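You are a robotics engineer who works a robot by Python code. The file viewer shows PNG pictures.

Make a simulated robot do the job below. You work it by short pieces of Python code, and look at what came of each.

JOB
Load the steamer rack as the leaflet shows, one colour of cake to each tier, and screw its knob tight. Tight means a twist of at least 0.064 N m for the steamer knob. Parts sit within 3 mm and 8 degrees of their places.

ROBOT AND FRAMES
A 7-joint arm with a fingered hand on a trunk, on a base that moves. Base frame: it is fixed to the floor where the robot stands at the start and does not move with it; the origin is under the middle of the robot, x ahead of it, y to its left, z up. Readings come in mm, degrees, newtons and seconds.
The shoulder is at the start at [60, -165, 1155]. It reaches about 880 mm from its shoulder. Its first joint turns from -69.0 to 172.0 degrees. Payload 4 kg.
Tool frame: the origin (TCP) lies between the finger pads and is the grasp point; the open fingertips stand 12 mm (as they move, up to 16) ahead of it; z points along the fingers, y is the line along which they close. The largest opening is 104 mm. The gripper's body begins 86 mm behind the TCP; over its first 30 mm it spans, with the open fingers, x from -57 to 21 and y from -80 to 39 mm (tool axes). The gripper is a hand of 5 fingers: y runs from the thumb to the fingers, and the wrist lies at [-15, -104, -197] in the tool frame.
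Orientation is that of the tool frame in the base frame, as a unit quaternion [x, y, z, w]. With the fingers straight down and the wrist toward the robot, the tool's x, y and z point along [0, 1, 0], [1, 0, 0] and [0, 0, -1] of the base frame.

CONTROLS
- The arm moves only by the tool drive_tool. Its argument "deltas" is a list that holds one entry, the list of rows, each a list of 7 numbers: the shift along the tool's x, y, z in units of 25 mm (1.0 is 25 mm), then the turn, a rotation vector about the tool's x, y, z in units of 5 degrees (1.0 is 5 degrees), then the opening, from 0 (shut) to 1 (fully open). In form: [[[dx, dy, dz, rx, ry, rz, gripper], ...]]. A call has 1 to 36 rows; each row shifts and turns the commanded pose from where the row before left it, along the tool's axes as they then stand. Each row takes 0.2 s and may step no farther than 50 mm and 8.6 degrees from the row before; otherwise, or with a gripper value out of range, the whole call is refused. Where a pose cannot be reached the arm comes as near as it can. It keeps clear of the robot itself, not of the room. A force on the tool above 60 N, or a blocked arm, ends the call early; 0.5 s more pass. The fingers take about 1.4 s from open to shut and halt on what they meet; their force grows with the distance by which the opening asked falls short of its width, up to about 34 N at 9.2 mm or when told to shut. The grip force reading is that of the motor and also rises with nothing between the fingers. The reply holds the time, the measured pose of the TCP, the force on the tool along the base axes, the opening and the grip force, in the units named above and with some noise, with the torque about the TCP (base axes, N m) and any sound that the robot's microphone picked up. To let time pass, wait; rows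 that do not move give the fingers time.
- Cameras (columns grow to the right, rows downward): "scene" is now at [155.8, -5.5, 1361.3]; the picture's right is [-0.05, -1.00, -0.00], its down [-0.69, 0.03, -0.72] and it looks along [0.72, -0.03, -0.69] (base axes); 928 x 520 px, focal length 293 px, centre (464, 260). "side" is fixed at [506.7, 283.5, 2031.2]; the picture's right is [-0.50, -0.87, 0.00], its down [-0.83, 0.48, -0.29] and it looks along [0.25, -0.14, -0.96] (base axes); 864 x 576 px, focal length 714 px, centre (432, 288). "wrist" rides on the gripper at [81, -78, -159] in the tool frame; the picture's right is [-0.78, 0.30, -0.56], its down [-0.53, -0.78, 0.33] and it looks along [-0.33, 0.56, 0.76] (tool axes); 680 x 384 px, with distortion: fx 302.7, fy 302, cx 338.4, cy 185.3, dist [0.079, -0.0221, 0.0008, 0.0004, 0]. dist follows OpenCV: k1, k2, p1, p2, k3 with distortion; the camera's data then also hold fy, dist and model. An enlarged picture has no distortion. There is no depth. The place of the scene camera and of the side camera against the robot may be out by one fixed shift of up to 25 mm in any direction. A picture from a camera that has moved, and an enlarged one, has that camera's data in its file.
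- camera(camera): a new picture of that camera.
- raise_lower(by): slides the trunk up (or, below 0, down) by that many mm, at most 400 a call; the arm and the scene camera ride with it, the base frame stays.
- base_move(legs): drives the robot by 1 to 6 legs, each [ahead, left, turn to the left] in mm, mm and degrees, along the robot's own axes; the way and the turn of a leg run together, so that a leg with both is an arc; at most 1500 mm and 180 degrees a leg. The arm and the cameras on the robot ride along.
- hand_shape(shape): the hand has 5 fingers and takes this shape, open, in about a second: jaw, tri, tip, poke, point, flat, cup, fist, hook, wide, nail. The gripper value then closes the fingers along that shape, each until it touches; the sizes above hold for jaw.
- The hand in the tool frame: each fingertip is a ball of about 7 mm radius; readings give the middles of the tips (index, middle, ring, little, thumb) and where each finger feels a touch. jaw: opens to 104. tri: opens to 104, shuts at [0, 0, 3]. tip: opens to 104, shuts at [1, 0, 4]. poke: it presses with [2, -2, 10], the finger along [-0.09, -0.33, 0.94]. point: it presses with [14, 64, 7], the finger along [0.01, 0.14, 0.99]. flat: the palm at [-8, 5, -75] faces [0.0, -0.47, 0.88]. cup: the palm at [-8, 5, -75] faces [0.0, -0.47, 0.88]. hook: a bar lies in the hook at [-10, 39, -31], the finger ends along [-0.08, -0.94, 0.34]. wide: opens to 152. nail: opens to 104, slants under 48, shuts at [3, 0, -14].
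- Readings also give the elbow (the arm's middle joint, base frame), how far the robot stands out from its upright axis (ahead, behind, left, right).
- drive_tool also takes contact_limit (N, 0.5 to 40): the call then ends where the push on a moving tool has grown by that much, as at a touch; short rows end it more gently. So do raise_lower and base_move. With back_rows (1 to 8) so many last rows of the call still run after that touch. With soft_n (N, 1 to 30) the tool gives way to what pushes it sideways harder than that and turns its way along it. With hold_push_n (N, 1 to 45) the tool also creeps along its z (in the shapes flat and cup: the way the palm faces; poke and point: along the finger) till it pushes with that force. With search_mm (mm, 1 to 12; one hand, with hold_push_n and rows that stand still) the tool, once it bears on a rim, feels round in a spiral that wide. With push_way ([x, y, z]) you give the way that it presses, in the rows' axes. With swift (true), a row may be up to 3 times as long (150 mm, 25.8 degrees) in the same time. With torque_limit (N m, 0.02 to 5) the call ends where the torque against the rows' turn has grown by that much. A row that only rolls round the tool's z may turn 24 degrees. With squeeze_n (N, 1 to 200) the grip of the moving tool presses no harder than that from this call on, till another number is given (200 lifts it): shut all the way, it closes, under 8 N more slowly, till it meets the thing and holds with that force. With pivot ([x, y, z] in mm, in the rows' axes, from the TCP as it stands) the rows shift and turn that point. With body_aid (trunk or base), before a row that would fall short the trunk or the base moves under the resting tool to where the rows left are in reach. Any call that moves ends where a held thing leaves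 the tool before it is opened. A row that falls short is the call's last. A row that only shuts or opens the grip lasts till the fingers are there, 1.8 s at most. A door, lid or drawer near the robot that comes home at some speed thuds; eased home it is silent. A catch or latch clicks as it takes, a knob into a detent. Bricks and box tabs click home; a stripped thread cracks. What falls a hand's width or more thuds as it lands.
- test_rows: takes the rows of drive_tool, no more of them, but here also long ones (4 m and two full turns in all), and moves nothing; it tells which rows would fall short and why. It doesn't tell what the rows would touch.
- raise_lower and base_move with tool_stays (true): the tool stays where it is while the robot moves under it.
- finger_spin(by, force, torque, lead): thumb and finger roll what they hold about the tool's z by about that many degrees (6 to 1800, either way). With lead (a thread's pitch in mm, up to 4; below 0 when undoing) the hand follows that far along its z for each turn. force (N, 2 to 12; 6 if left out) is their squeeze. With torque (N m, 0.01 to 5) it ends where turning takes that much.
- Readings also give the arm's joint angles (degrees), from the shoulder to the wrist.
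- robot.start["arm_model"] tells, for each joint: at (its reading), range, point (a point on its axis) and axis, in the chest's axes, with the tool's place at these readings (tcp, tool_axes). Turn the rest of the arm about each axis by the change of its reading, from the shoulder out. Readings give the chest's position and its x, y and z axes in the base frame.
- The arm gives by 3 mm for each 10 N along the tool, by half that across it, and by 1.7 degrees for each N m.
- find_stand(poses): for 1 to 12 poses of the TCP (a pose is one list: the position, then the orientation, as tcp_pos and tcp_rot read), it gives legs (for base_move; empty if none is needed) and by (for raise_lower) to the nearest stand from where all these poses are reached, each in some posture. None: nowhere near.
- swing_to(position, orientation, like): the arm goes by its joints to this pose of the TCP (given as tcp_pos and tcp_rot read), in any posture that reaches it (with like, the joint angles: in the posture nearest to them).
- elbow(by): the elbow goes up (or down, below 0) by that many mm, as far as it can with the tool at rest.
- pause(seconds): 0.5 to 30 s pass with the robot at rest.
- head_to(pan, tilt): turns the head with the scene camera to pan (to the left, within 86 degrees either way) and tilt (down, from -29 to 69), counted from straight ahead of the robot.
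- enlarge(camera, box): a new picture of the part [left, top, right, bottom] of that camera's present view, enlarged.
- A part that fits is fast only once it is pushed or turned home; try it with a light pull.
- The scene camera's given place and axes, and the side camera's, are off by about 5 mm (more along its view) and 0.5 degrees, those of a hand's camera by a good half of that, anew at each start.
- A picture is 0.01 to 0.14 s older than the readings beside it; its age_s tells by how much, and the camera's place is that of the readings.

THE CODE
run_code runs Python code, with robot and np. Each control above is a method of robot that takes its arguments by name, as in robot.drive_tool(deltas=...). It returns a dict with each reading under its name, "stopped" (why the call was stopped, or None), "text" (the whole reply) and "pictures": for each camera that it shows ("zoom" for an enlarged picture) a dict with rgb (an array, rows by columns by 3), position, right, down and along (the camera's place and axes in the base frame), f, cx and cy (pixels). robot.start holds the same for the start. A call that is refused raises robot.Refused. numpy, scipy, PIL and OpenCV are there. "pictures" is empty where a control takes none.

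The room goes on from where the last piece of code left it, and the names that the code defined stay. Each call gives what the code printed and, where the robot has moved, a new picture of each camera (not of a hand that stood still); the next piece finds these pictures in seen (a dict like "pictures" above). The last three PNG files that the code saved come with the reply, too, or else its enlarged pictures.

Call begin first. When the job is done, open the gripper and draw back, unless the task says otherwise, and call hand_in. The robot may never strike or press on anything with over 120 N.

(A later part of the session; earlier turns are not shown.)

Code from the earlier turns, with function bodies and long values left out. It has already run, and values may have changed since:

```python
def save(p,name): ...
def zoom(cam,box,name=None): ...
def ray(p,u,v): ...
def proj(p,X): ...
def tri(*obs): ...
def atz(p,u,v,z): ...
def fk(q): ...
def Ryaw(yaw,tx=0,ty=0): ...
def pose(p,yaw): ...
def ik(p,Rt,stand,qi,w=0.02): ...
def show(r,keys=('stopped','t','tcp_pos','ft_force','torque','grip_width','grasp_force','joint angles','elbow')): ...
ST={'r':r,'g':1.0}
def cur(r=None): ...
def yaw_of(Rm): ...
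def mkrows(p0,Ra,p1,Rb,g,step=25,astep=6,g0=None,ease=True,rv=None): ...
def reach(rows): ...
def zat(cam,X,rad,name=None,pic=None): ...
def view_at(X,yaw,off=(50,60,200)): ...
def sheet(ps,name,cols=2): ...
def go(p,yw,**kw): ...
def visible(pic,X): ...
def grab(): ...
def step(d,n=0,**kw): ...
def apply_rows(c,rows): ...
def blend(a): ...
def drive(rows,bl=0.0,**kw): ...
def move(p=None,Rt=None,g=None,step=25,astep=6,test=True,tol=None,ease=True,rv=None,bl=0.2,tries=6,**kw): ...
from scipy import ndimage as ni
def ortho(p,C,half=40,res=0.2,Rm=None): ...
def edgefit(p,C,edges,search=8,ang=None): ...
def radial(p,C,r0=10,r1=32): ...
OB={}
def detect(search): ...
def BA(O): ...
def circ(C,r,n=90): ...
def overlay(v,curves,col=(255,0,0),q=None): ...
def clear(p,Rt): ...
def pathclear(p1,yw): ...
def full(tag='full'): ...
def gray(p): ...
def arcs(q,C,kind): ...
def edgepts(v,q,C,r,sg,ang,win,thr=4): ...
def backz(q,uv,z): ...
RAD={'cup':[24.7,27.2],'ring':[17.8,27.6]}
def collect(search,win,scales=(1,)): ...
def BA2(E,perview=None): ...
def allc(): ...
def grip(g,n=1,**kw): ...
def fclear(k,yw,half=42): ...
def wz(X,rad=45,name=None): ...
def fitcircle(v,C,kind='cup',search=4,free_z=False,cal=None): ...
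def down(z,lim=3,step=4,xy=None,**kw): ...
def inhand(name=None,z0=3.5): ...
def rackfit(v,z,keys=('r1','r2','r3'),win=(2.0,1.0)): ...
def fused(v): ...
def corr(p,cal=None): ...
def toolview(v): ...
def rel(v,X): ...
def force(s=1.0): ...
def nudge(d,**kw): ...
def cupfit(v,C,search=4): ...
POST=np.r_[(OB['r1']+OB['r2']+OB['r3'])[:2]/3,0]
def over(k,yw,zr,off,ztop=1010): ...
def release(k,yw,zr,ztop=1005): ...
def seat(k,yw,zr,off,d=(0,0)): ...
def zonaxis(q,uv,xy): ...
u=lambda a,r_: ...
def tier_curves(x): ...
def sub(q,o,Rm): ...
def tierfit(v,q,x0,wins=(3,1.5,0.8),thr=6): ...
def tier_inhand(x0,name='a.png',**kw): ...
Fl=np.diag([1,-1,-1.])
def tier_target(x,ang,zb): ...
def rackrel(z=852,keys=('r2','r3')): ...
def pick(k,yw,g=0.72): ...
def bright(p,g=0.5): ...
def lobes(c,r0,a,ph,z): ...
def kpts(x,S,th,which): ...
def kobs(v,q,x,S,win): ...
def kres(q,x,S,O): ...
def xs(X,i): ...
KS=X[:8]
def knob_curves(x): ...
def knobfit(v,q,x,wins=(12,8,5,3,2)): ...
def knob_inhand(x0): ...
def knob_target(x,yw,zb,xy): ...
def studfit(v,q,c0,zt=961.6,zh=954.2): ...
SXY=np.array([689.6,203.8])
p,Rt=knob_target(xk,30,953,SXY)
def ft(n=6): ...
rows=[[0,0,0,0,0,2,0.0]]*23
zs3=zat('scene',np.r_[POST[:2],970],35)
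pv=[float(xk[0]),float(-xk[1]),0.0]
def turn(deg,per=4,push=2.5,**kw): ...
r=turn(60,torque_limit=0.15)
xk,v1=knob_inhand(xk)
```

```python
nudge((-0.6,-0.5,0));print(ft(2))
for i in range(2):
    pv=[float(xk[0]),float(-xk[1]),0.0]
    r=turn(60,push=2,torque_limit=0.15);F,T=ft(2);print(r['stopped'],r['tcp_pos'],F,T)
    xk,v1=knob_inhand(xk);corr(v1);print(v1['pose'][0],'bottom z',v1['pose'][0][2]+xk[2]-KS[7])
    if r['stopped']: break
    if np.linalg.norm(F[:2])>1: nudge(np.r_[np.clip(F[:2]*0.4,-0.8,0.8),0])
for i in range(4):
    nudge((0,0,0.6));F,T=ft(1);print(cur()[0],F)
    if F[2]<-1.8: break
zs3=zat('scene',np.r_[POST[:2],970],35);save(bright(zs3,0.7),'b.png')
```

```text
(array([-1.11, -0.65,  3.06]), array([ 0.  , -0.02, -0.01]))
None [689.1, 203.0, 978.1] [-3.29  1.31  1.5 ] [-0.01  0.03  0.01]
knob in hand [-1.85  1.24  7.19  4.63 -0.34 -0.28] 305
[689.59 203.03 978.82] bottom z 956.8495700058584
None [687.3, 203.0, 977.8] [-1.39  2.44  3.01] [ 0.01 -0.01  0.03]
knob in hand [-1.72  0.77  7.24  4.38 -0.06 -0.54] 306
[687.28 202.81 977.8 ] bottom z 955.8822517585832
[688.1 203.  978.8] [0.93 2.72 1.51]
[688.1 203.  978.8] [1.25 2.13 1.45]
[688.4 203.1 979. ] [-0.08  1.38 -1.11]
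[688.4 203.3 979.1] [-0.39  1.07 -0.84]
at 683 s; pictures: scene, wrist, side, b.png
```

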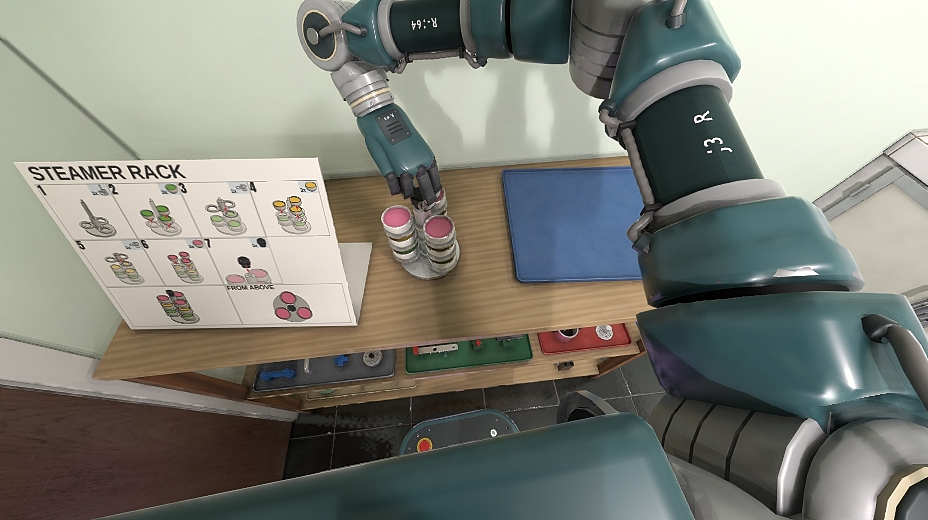

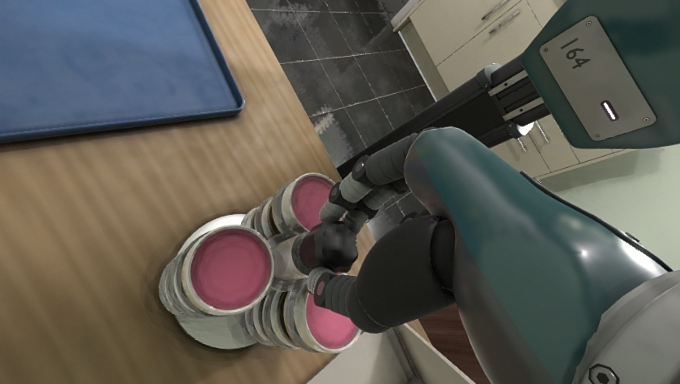

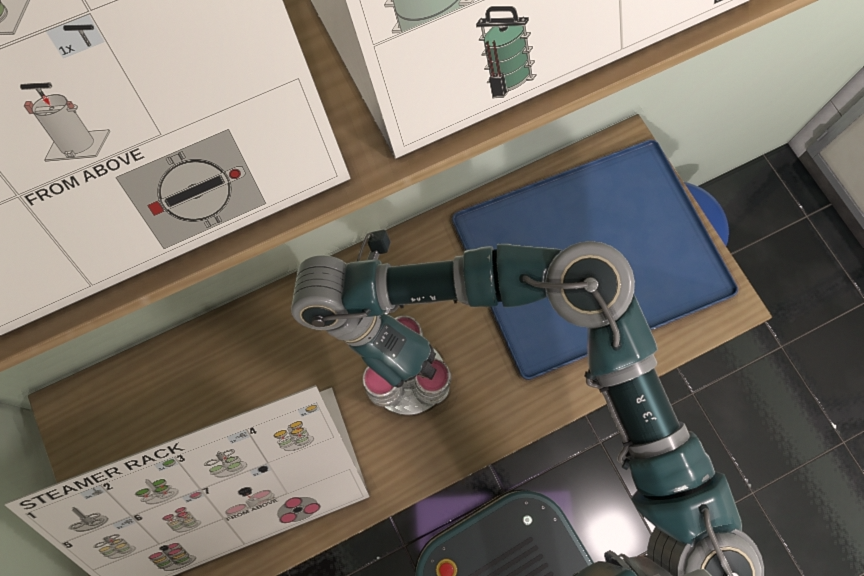

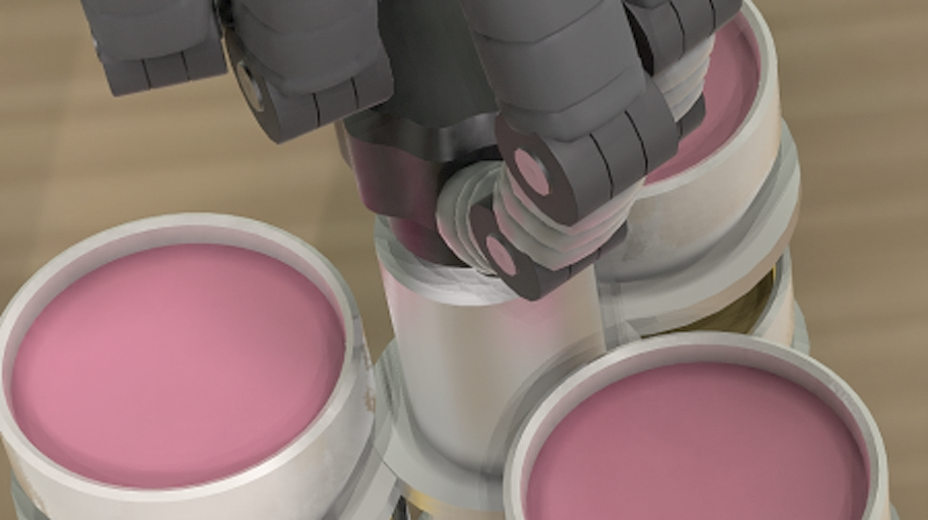

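```python
nudge((0,0.5,-0.4))
r=grip(0.35,2);r=grip(0.55,3);show(r,('stopped','ft_force','grip_width'))
r=move(np.r_[SXY,1015],-150,step=6,contact_limit=3)
r=go(np.r_[SXY,1020],-70);r=go(np.r_[SXY,1015],15)
def knob_state(name='a.png',x0=None,zc=975):
    v=wz(np.r_[SXY,zc],30);q=corr(v);best=None
    for ph in (0,11,22,33):
        x,n,e=knobfit(v,q,[*SXY,985.5 if x0 is None else x0,ph,0,0],(14,9,5,3))
        O=kobs(v,q,x,KS,1.5);sc=sum(len(o[1]) for o in O)
        g=v['bg'];s=0
        for w in (0,1):
            uv=proj(q,kpts(x,KS,np.linspace(0,6.28,200),w));gm=np.linalg.norm(np.stack([np.hypot(*np.gradient(g[...,c])) for c in range(3)],-1),axis=2) if w==0 else gm
            s+=np.minimum(ni.map_coordinates(gm,[uv[:,1],uv[:,0]],order=1),8).mean()
        if best is None or s>best[0]: best=(s,x)
    x=best[1]
    # hub rim, near side, held concentric with the knob: gives its height
    gm_=[];an=np.arctan2(*(q['position']-x[:3])[[1,0]]);th=an+np.radians(np.arange(-50,51,2))
    zs=np.arange(949,959,0.05)
    for z in zs:
        uv=proj(q,np.c_[x[0]+14.9*np.cos(th),x[1]+14.9*np.sin(th),z+0*th]);gm_.append(ni.map_coordinates(gm,[uv[:,1],uv[:,0]],order=1).mean())
    zh=zs[np.argmax(gm_)]
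    print('knob',x,'phase',round(x[3]%45,1),'score',round(best[0],1),'foot',round(x[2]-KS[7],2),'hub',round(zh,2),'gap',round(x[2]-KS[7]-zh,2))
    save(overlay(dict(v,rgb=bright(v)),knob_curves(x)+[circ(np.r_[x[:2],zh],14.9)]),name);return x
xs0=knob_state()
zs3=zat('scene',np.r_[POST[:2],965],35);save(bright(zs3,0.7),'b.png')
```

```text
{'stopped': None, 'ft_force': [0.1, -0.6, 0.1], 'grip_width': 55.4}
knob [689.02 202.68 984.93  35.87   0.23   0.15] phase 35.9 score 15.6 foot 955.77 hub 951.9 gap 3.87
at 698 s; pictures: scene, wrist, side, a.png, b.png
```

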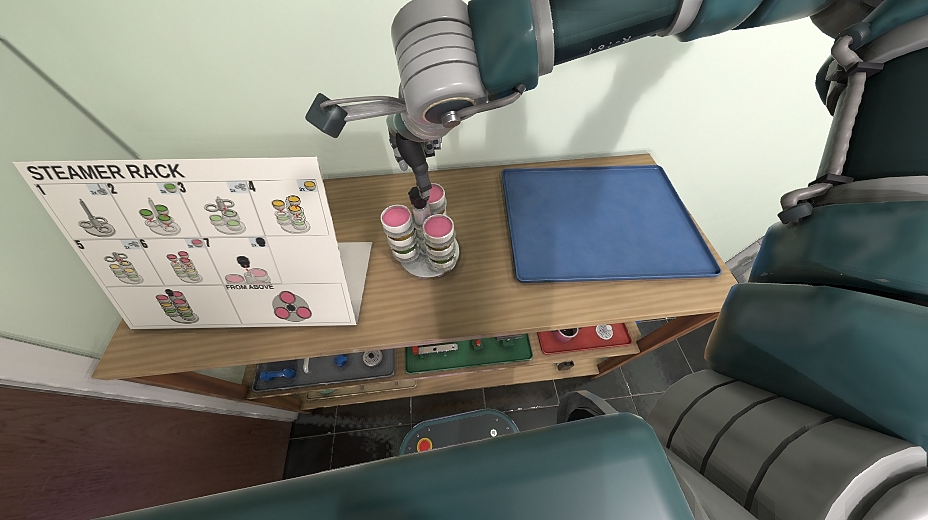

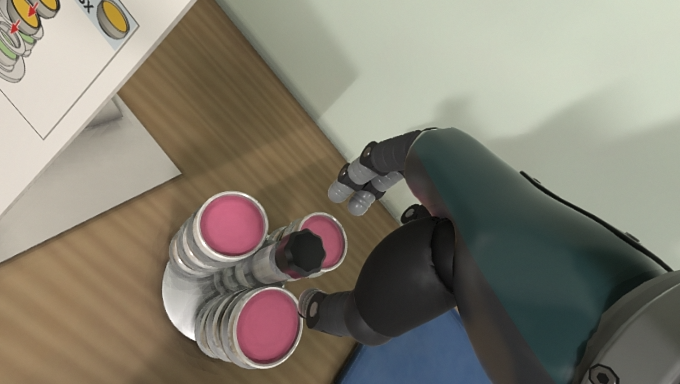

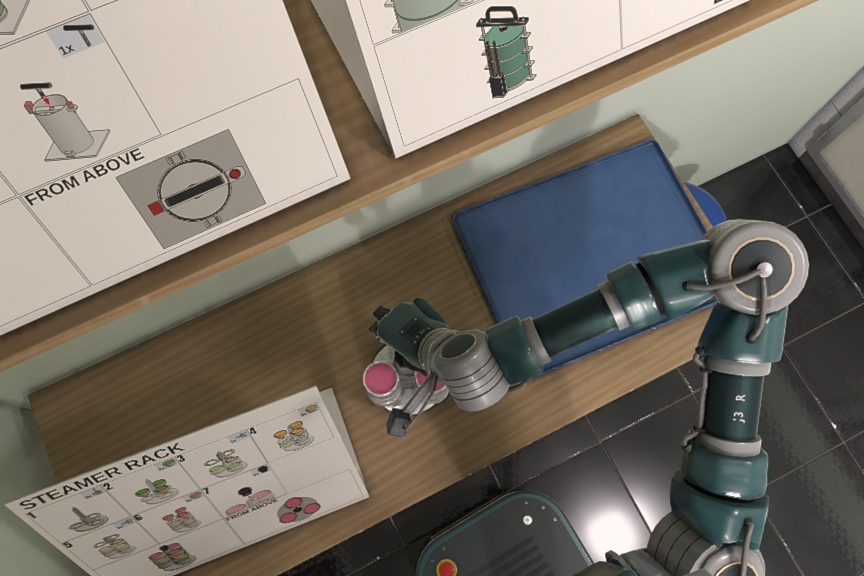

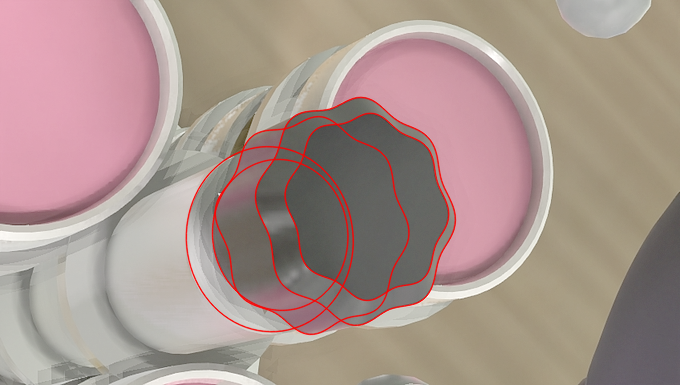

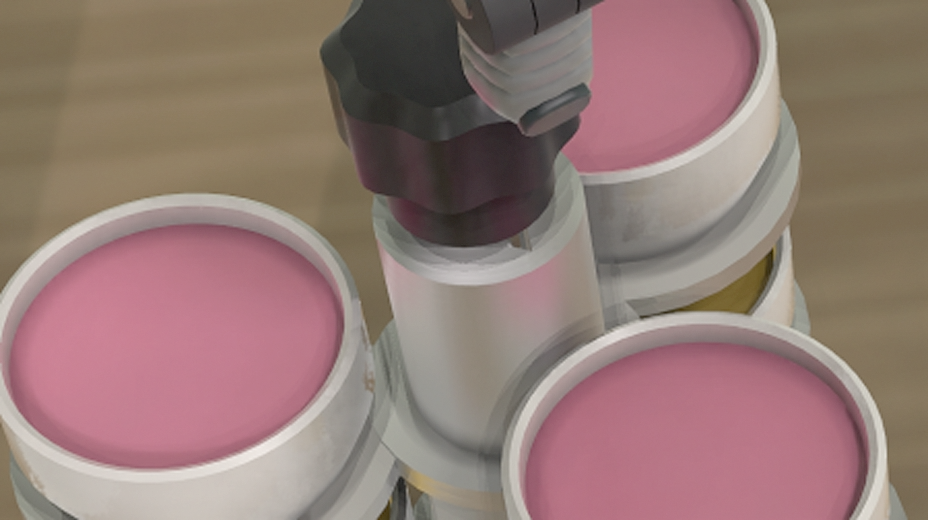

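```python
r=robot.hand_shape(shape='tip');ST['r']=r;ST['g']=1.0
r=grip(0.48,4);print(r['grip_width'],r['fingertips'])
KXY=np.array([689.2,203.3])
r=move(np.r_[KXY,1000],15,step=6)
r=down(978.5,3,step=3);show(r,('stopped','tcp_pos','ft_force'))
xk,v1=knob_inhand([0,0,6.5,xs0[3]-105,0,0])
d=(Ryaw(15)@Fl@np.r_[xk[0]-0.3,xk[1],0]);print(d)
if np.linalg.norm(d)>0.5: nudge(d);xk,v1=knob_inhand(xk)
r=robot.finger_spin(by=360,force=5,torque=0.08,lead=1.25);ST['r']=r;print(r['text'])
ST['cmd']=cur();ST['g']=r['grip_width']/104
zs3=zat('scene',np.r_[POST[:2],965],35);save(bright(zs3,0.7),'b.png')
```

```text
49.0 [[-0.1, 31.6, 3.1], [-8.7, -3.4, -46.2], [-24.8, -7.3, -54.6], [-36.9, -8.5, -62.3], [0.3, -32.5, 3.3]]
{'stopped': None, 'tcp_pos': [688.6, 201.0, 977.9], 'ft_force': [-0.7, 0.2, 0.3]}
knob in hand [  1.25  -1.14   8.3  -69.06   0.11  -0.49] 316
[0.86 1.21 0.  ]
knob in hand [ -0.13  -0.45   7.99 -69.02   0.08  -0.51] 316
t: 727.8
tcp_pos: [689.2, 204.2, 975.5]
tcp_rot: [0.609, 0.793, 0.0, 0.002]
ft_force: [-0.1, 0.9, -0.3]
mean force: [0.37, 0.36, 0.14]
torque: [-0.01, -0.03, -0.01]
grip_width: 29.8
grasp_force: 0.0
shape: tip
fingertips: [[8.4, 22.3, 4.9], [-8.7, -3.3, -49.2], [-25.0, -7.4, -56.6], [-36.3, -7.0, -65.1], [-9.4, -24.9, 3.3]]
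joint angles: [116.4, 34.0, -115.1, 125.6, -117.0, 62.3, -93.7]
elbow: [541.2, -133.7, 1280.7]
trunk travel left (down, up): [-652.0, 258.0]
robot x, y, heading: [214.3, 205.3, 0.3]
stands out: [520.0, 240.0, 240.0, 416.0]
chest position: [218.8, 203.2, 1156.6]
chest axes: [[1.0, 0.0017, -0.0024], [-0.0017, 1.0, 0.002], [0.0024, -0.002, 1.0]]
head pan, tilt: [-10.0, 58.0]
fingers rolled: 361.0
strokes: 10
at 728 s; pictures: scene, wrist, side, b.png
```

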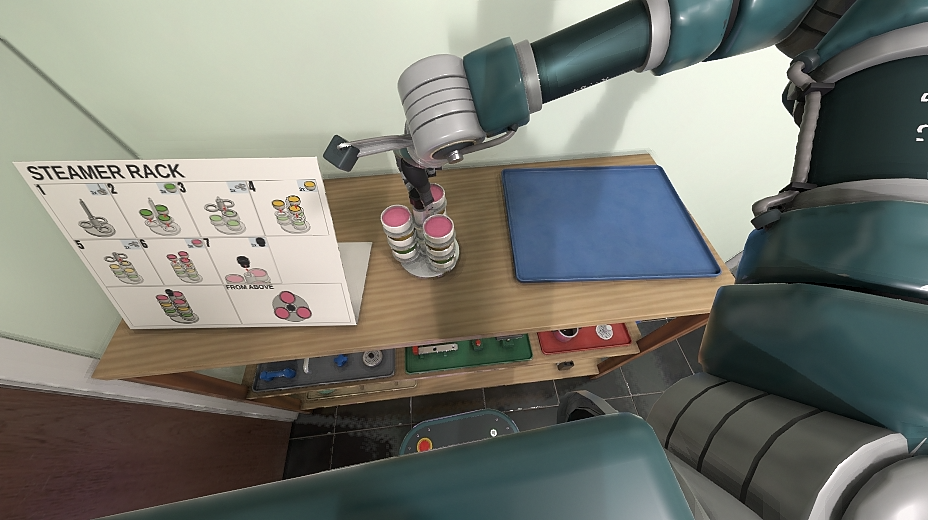

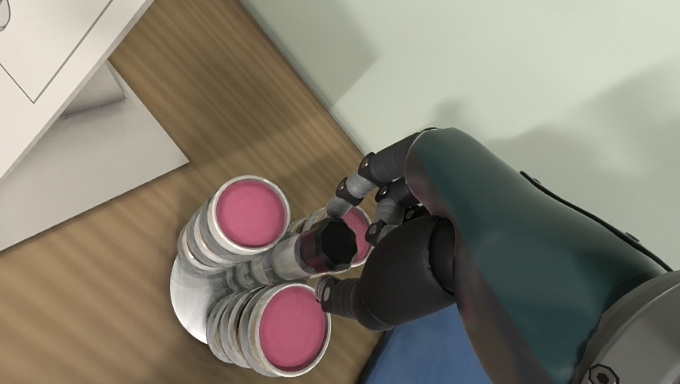

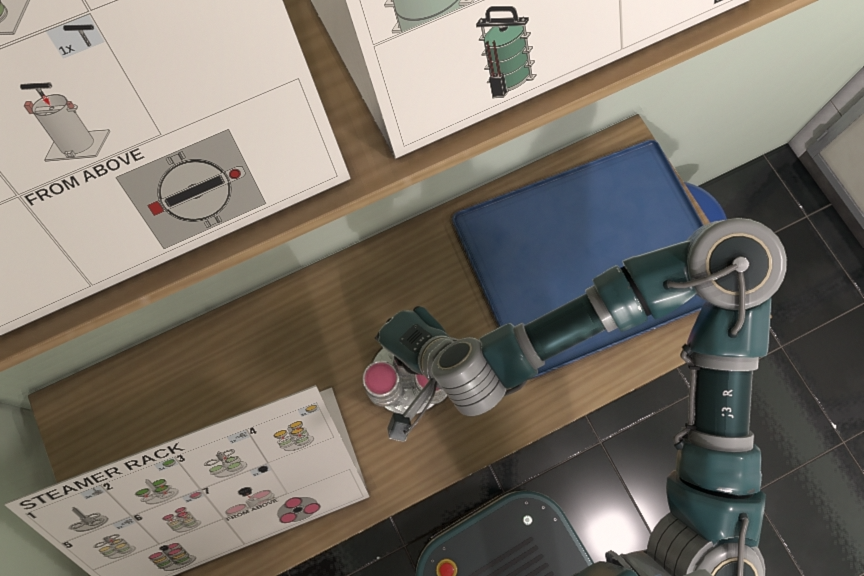

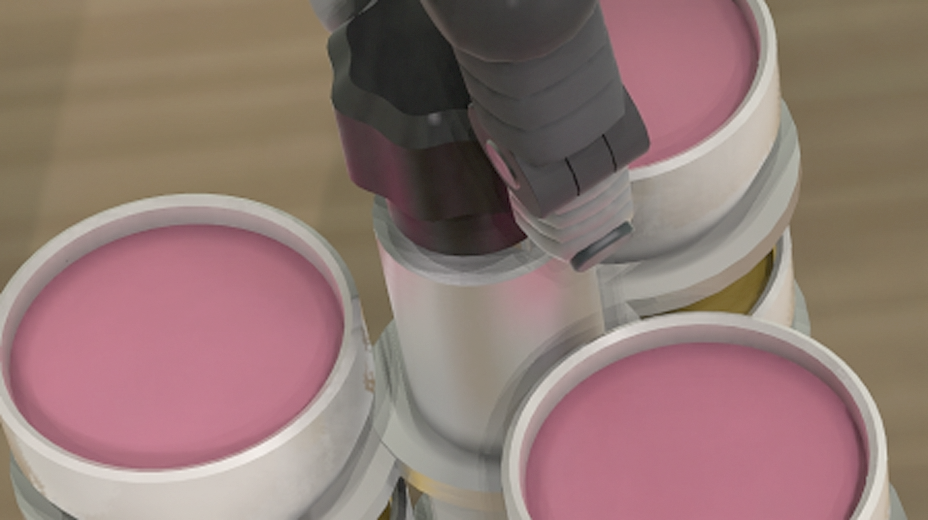

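```python
xs1=knob_state(x0=984)
r=robot.finger_spin(by=1080,force=7,torque=0.10,lead=1.25);ST['r']=r;print(r['text'])
ST['cmd']=cur();ST['g']=r['grip_width']/104
xs2=knob_state('c.png',x0=981.5)
zs3=zat('scene',np.r_[POST[:2],965],35);save(bright(zs3,0.7),'b.png')
```

```text
knob [690.38 203.34 982.81  21.85   0.13   0.17] phase 21.8 score 15.8 foot 953.65 hub 951.55 gap 2.1
t: 758.3
tcp_pos: [689.8, 204.2, 973.8]
tcp_rot: [0.609, 0.793, 0.0, 0.002]
ft_force: [-0.6, -1.4, 0.2]
mean force: [-0.01, 0.03, -0.22]
torque: [0.02, -0.02, -0.01]
grip_width: 36.8
grasp_force: 0.1
shape: tip
fingertips: [[0.0, 23.6, 3.9], [-7.9, -4.2, -50.4], [-24.0, -6.3, -58.6], [-36.3, -6.2, -64.4], [-1.2, -27.4, 2.9]]
touch: [-, -, -, -, [1.2, -21.8, 3.2]]
joint angles: [116.2, 34.0, -115.2, 125.6, -117.4, 62.2, -93.6]
elbow: [542.3, -136.8, 1277.2]
trunk travel left (down, up): [-652.0, 258.0]
robot x, y, heading: [214.2, 205.4, 0.3]
stands out: [521.0, 240.0, 240.0, 416.0]
chest position: [218.6, 203.1, 1156.6]
chest axes: [[1.0, 0.0021, -0.0024], [-0.0021, 1.0, 0.0021], [0.0024, -0.0021, 1.0]]
head pan, tilt: [-10.0, 58.0]
fingers rolled: 577.0
strokes: 14
stopped: the twist at the wrist rose to the torque asked for
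knob [688.48 203.77 982.37  29.08  -8.51  -8.52] phase 29.1 score 6.3 foot 953.21 hub 949.45 gap 3.76
at 758 s; pictures: scene, wrist, side, a.png, c.png, b.png
```

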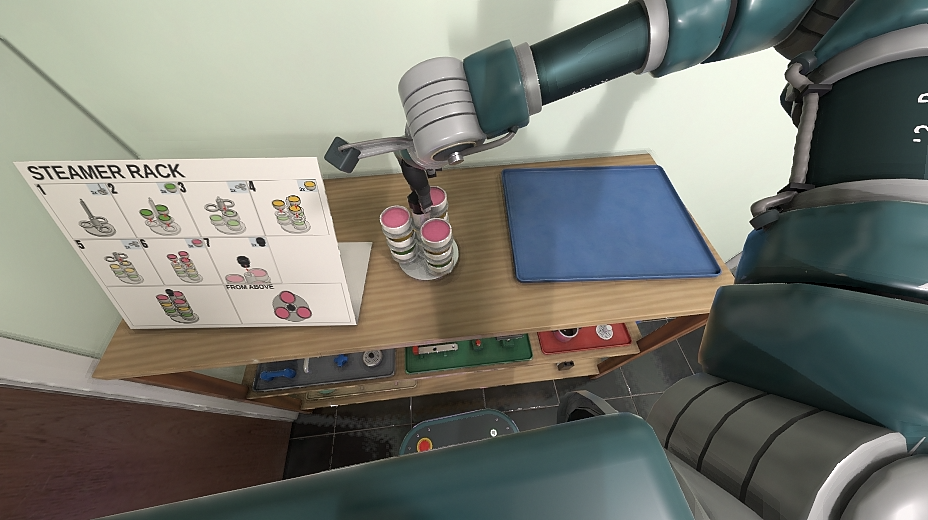

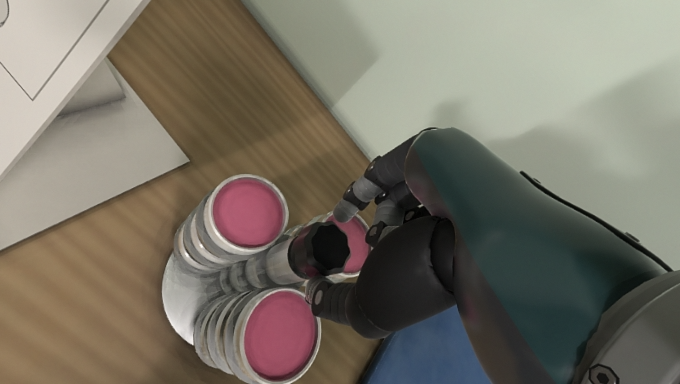

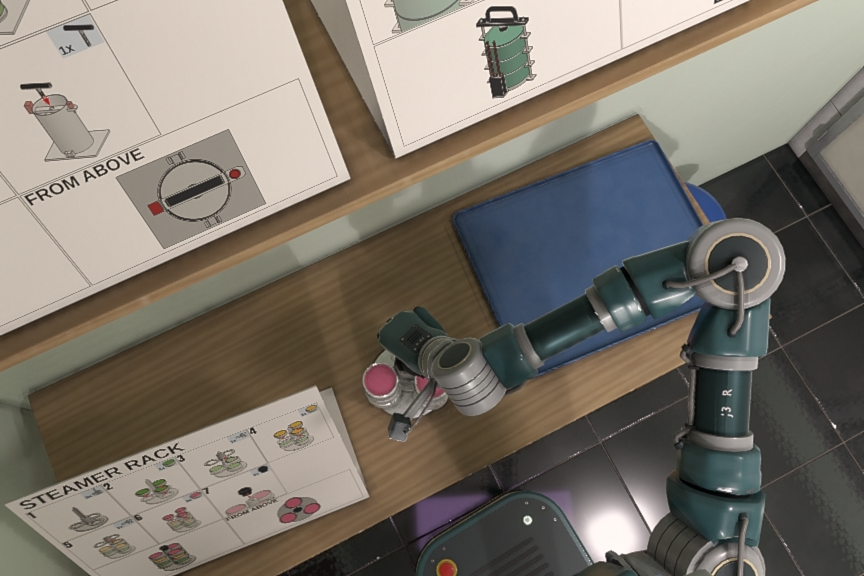

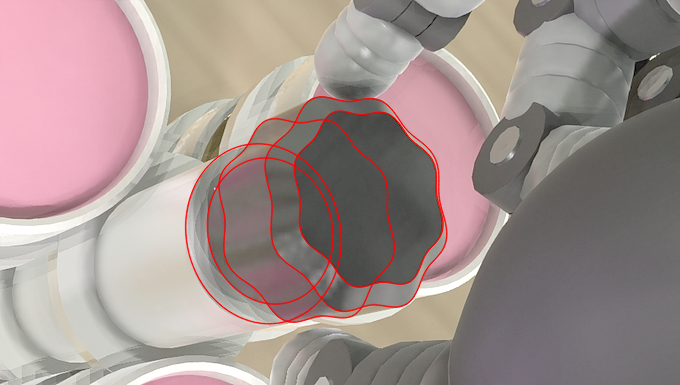

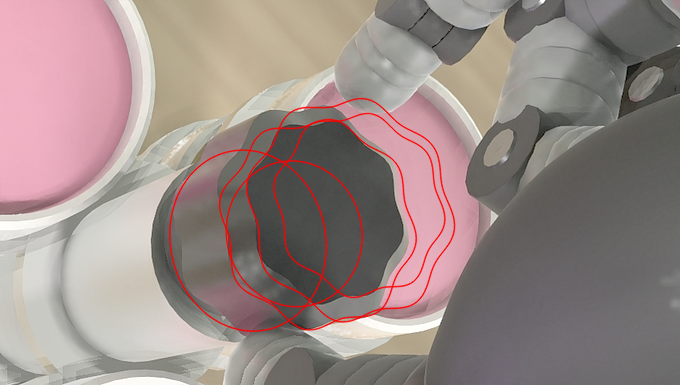

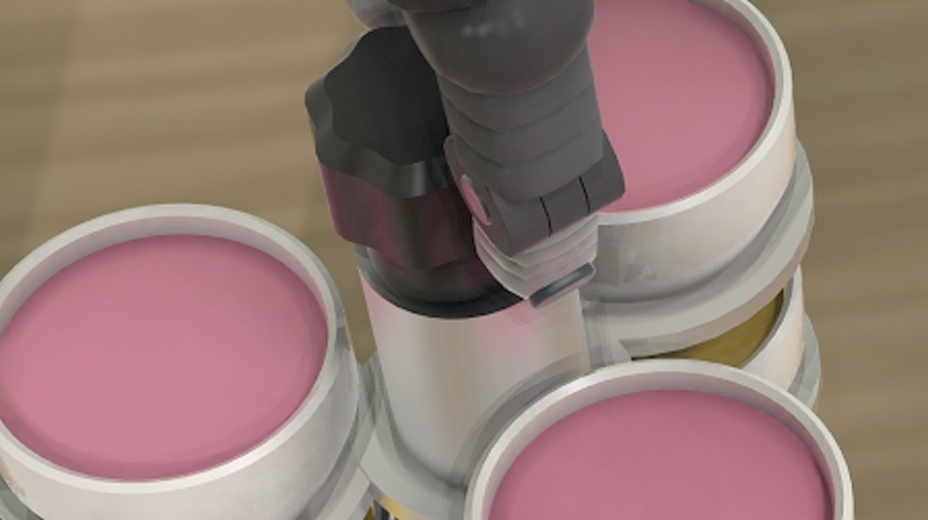

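```python
r=grip(0.6,4);show(r,('stopped','ft_force','grip_width','fingertips'))
p,Rt=ST['cmd'];r=move(np.r_[p[:2],1015],15,step=6,contact_limit=3)
v=wz(np.r_[POST[:2],936],85);q=corr(v);NEW={}
for k in ('r1','r2','r3'):
    c=cupfit(v,np.r_[OB[k][:2],935.8],10);print(k,c,OB[k][:2]);NEW[k]=c[0][:3]
c=np.mean(list(NEW.values()),0);print('centre',c,'angles',[round(np.degrees(np.arctan2(*(NEW[k]-c)[[1,0]])),1) for k in NEW])
save(overlay(v,[circ(NEW[k],27) for k in NEW]),'c.png')
SXY=c[:2].copy();xs2=knob_state(x0=981.5)
zs3=zat('scene',np.r_[SXY,960],35);save(bright(zs3,0.6),'b.png')
```

```text
{'stopped': None, 'ft_force': [-0.9, -0.8, -0.6], 'grip_width': 63.9, 'fingertips': [[0.4, 37.2, 4.5], [-8.4, -3.8, -47.5], [-24.5, -6.8, -57.0], [-37.3, -7.4, -61.8], [-0.1, -40.1, 3.1]]}
r1 (array([723.17, 181.39, 936.28,  -0.14,   0.09]), 2.73, 61, 0.08) [730.07 183.44]
r2 (array([685.04, 251.42, 936.12,  -0.7 ,  -0.4 ]), 3.39, 78, 0.09) [686.52 250.01]
r3 (array([643.2 , 183.8 , 935.99,   0.07,   0.39]), 2.39, 56, 0.04) [650.67 178.82]
centre [683.8  205.54 936.13] angles [np.float64(-31.5), np.float64(88.5), np.float64(-151.8)]
knob [683.66 206.53 981.26  27.45   0.     0.24] phase 27.5 score 15.5 foot 952.1 hub 954.5 gap -2.4
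at 762 s; pictures: scene, wrist, side, c.png, a.png, b.png
```

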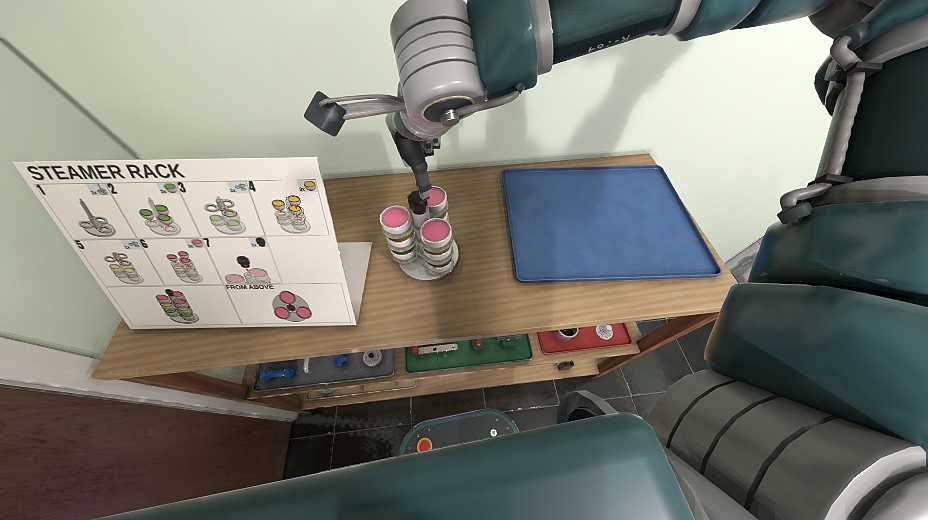

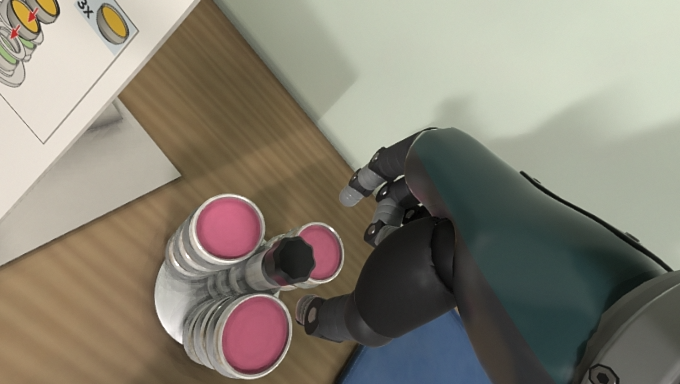

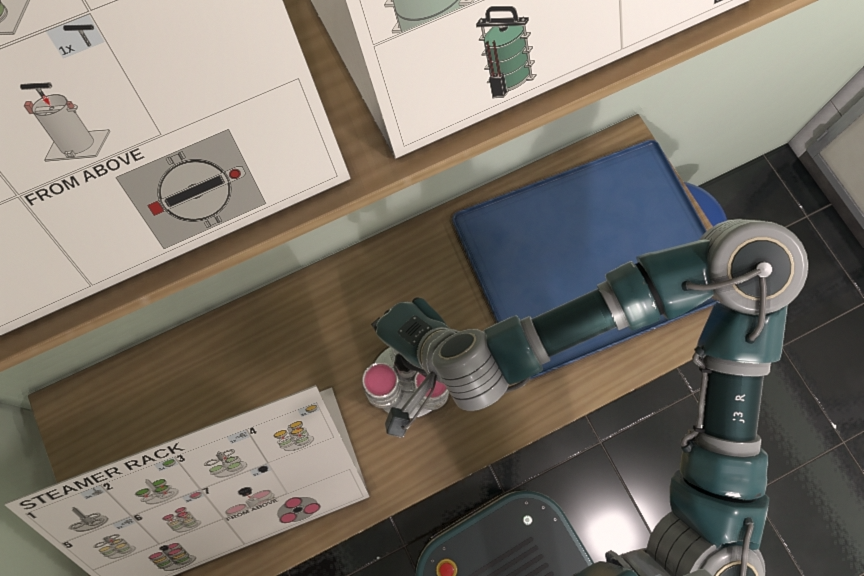

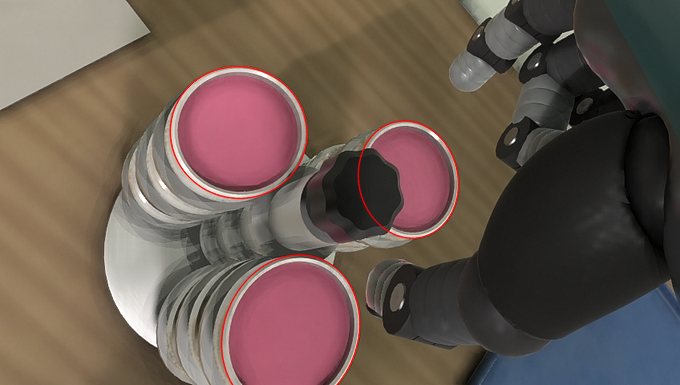

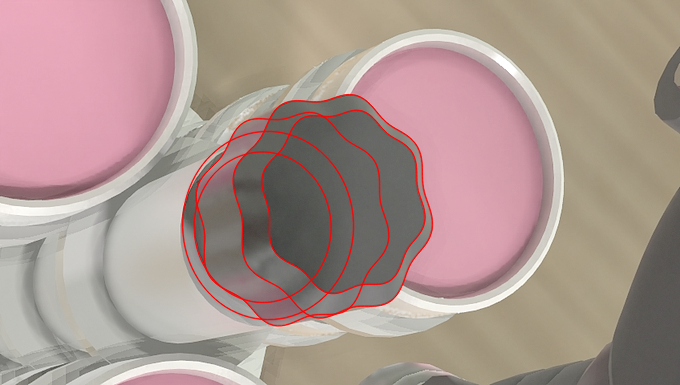

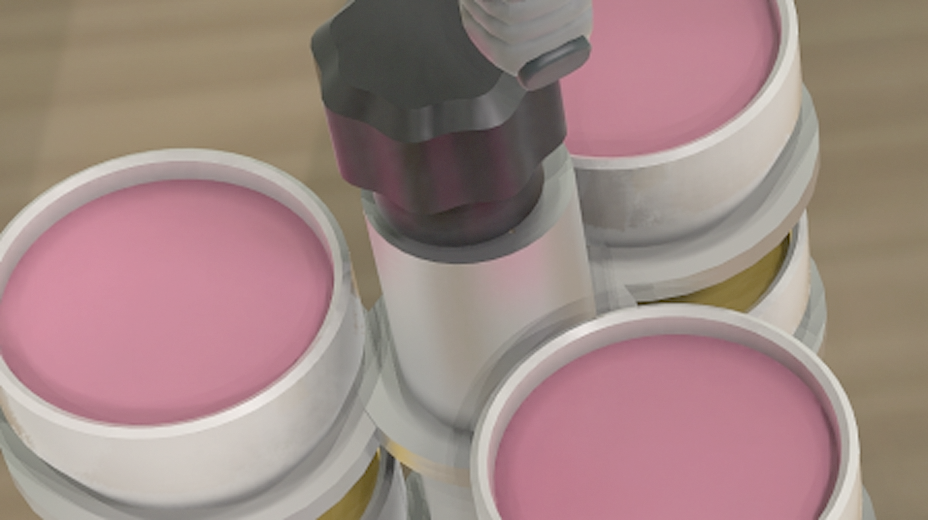

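```python
r=robot.hand_shape(shape='tri');ST['r']=r;ST['g']=1.0
r=grip(0.5,4);print(r['grip_width'])
KXY=np.array([683.9,206.0]);YW=27.5
r=move(np.r_[KXY,1000],YW,step=6)
r=down(975.5,3,step=3);show(r,('stopped','tcp_pos','ft_force'))
xk,v1=knob_inhand([0,0,6.0,0,0,0])
for i in range(3):
    d=(Ryaw(YW)@Fl@np.r_[xk[0]+0.5,xk[1]-0.5,0])
    if np.linalg.norm(d)<0.6: break
    nudge(d);xk,v1=knob_inhand(xk)
F0,T0=ft(12);print('baseline',F0,T0.round(3).tolist())
r=grip(0.0,1,squeeze_n=4);r=grip(0.0,2);print(r['ft_force'],r.get('touch'))
F,T=ft(2);print(F,T)
r=grip(0.0,3,squeeze_n=10);F,T=ft(6);print(F,T.round(3).tolist(),r['grasp_force'],r.get('touch'))
xk,v1=knob_inhand(xk)
```

```text
51.6
{'stopped': None, 'tcp_pos': [683.6, 204.5, 975.4], 'ft_force': [0.4, 0.1, -0.1]}
knob in hand [ 1.01 -0.86  5.45 -0.01 -0.07 -0.16] 325
knob in hand [-1.17  0.19  3.76  1.34 -2.94 -3.98] 236
knob in hand [-0.08  0.63  4.53 -0.04 -0.1  -0.08] 323
baseline [ 0.02 -0.01  0.04] [-0.005, -0.002, 0.002]
[1.3, 0.2, 0.5] [[7.1, 13.2, 4.3], [-6.3, 13.4, 4.3], None, None, [0.5, -19.0, 3.2]]
[ 1.06 -0.43  0.51] [ 0.01 -0.01  0.01]
[ 0.06 -0.09  0.1 ] [-0.013, -0.0, -0.002] 9.9 [[7.2, 12.8, 4.3], [-6.0, 13.2, 4.6], None, None, [1.1, -17.9, 2.6]]
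knob in hand [ 0.07  1.08  5.18 -0.04  0.01 -0.22] 312
at 782 s; pictures: scene, wrist, side, 984_zoom.png, 987_zoom.png, 1012_zoom.png
```

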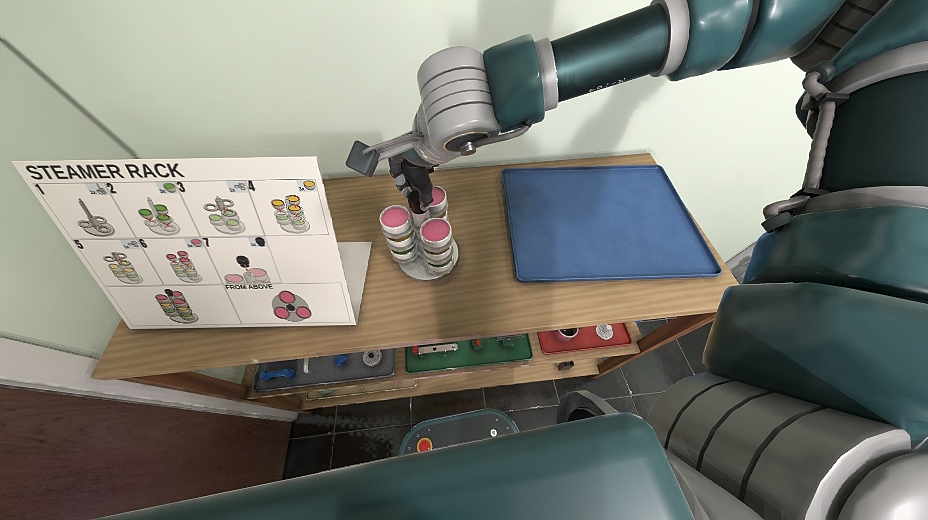

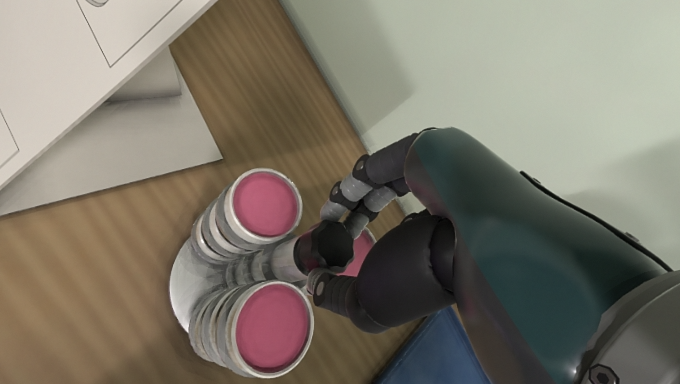

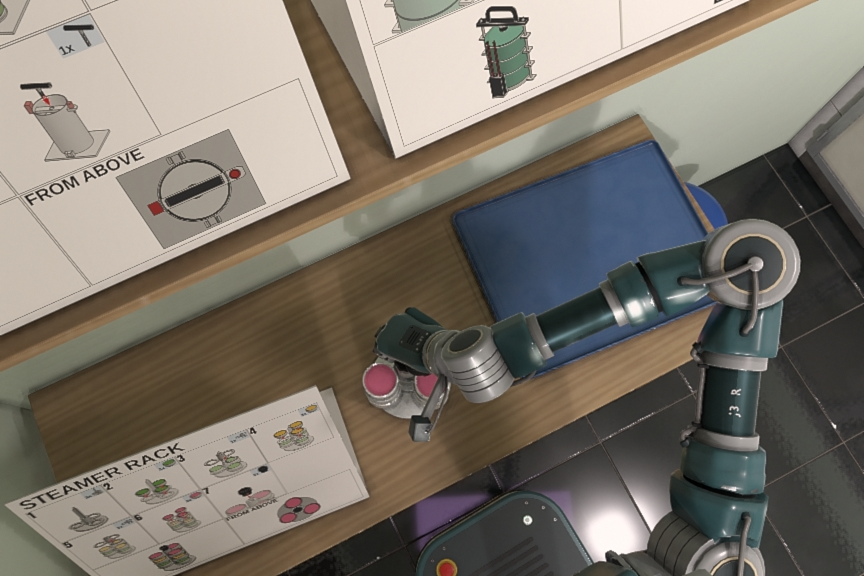

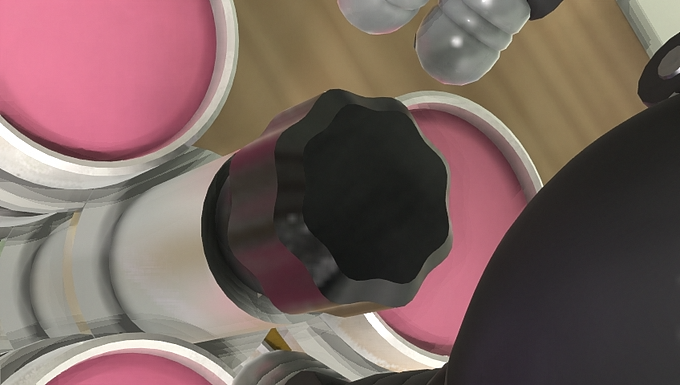

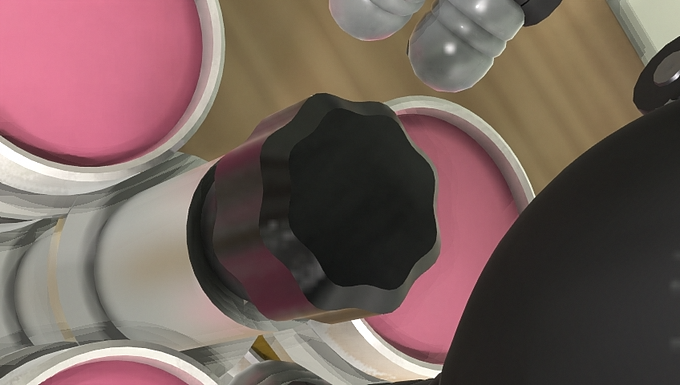

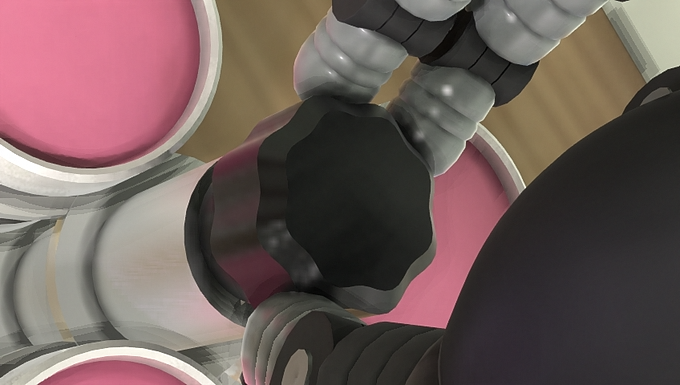

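```python
def rackang():
    p,Rm=cur();v=wz(np.r_[KXY,936],85);q=toolview(v);yw=yaw_of(ST['cmd'][1]);o={}
    for k in ('r2','r3'):
        c0=Fl@Rm.T@(NEW[k]-p);c,sc=edgefit(q,c0,[(RAD['cup'][0],1),(RAD['cup'][1],-1)],6);o[k]=c
    d=o['r2']-o['r3'];return np.degrees(np.arctan2(d[1],d[0]))
a0=rackang();ph0=xk[3];tot=0;print(a0,ph0)
for i in range(12):
    r=drive([[0,0,0,0,0,0.3,0.0]],pivot=[float(xk[0]),float(-xk[1]),0.0]);tot+=1.5
    F,T=ft(6);xk,v1=knob_inhand(xk);a=rackang()
    print(f'hand {tot} Tz {T[2]:.3f} F {F} knob-vs-rack {(xk[3]-ph0)-(a-a0):.1f} rack-in-world {(a-a0)-tot:.1f}',[l for l in r['text'].split('\n') if 'sound' in l or 'hear' in l])
    if T[2]>0.085 or r['stopped'] or np.linalg.norm(F[:2])>4: break
F,T=ft(14);print('held',F,T.round(3).tolist())
```

```text
-59.28131257957962 -0.039665851131851074
knob in hand [-0.14  0.86  5.34  0.94 -0.03 -0.06] 309
hand 1.5 Tz 0.047 F [ 1.66 -1.12  0.64] knob-vs-rack -0.1 rack-in-world -0.4 []
knob in hand [-0.09  1.09  5.39  2.32  0.04 -0.01] 317
hand 3.0 Tz 0.092 F [ 0.14 -0.55  0.98] knob-vs-rack -0.0 rack-in-world -0.6 []
held [ 0.14 -0.97  1.16] [0.014, -0.013, 0.109]
at 797 s; pictures: scene, wrist, side, 1026_zoom.png, 1035_zoom.png, 1037_zoom.png
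```

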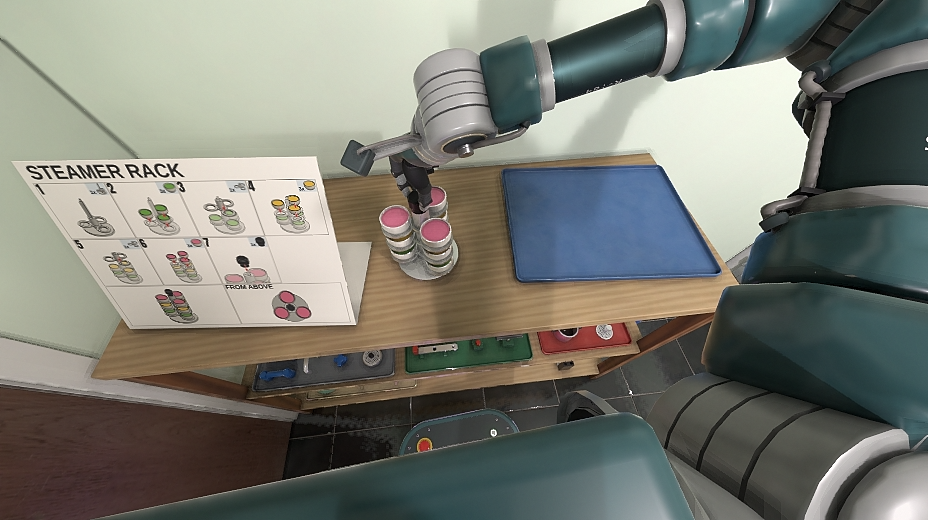

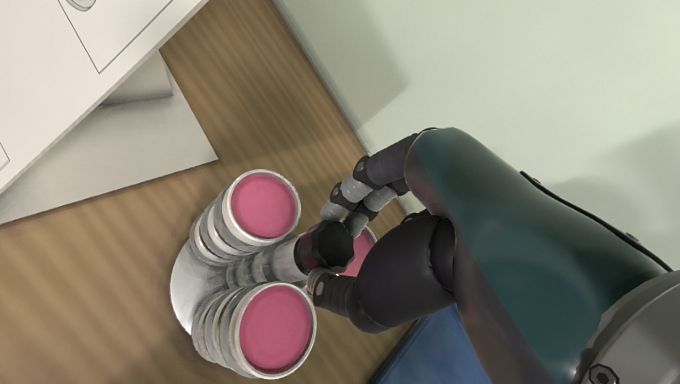

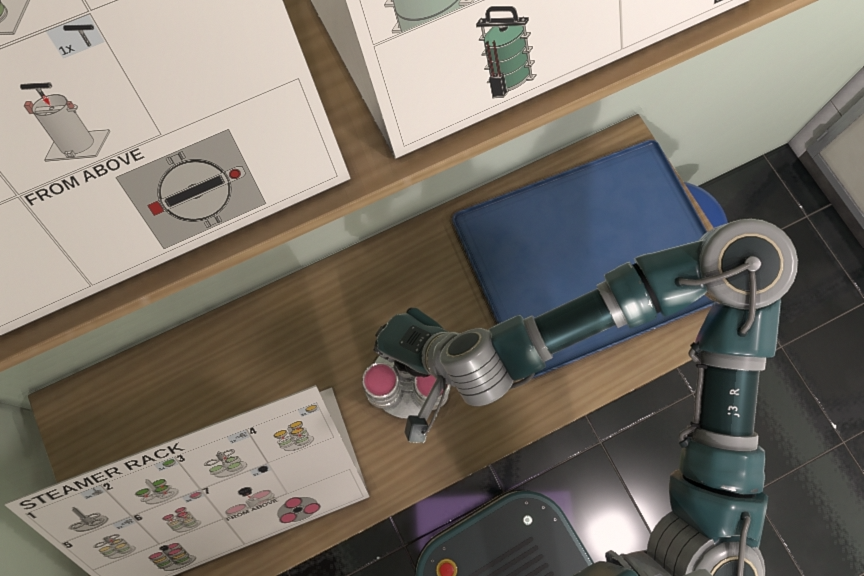

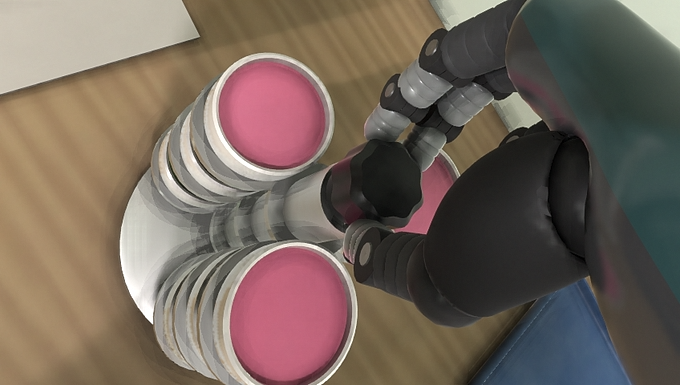

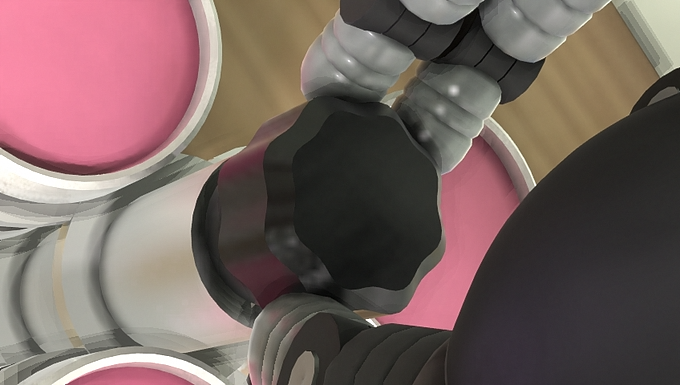

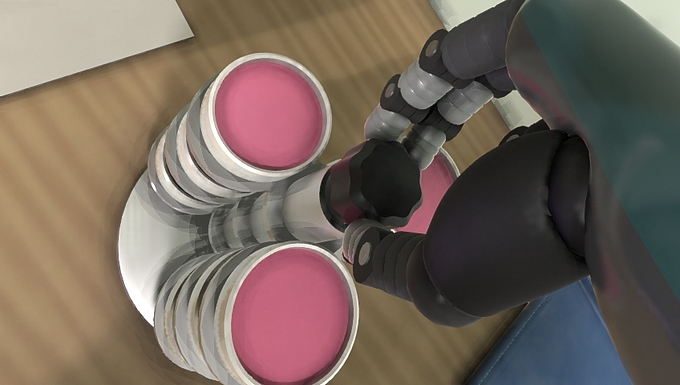

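```python
r=drive([[0,0,0,0,0,-0.35,0.0]],pivot=[float(xk[0]),float(-xk[1]),0.0]);print(ft(3))
r=grip(0.35,2);r=grip(0.6,4);show(r,('stopped','ft_force','grip_width'))
p,Rt=ST['cmd'];r=move(np.r_[p[:2],1030],25,step=6,contact_limit=3)
r=go((700,110,1030),0)
v=wz(np.r_[KXY,936],85);N2={}
for k in NEW: c=cupfit(v,NEW[k],4);N2[k]=c[0];print(k,c)
r=go((700,0,960),0)
r=go((700,-10,880),20)
w1=wz(np.r_[KXY,890],115,'a.png')
zat('scene',np.r_[KXY,900],110,'b.png');zat('side',np.r_[KXY,900],90,'c.png');
```

```text
(array([-0.28, -1.61,  1.1 ]), array([ 0.01, -0.01,  0.09]))
{'stopped': None, 'ft_force': [-0.2, -0.4, 0.0], 'grip_width': 63.1}
r1 (array([722.68, 180.81, 936.71,  -0.16,  -0.56]), 2.88, 70, 0.05)
r2 (array([684.47, 250.98, 937.2 ,   0.12,  -0.02]), 3.15, 75, 0.09)
r3 (array([642.44, 183.72, 937.41,   6.43,   8.69]), 2.89, 68, 0.13)
at 811 s; pictures: scene, wrist, side, a.png, b.png, c.png
```

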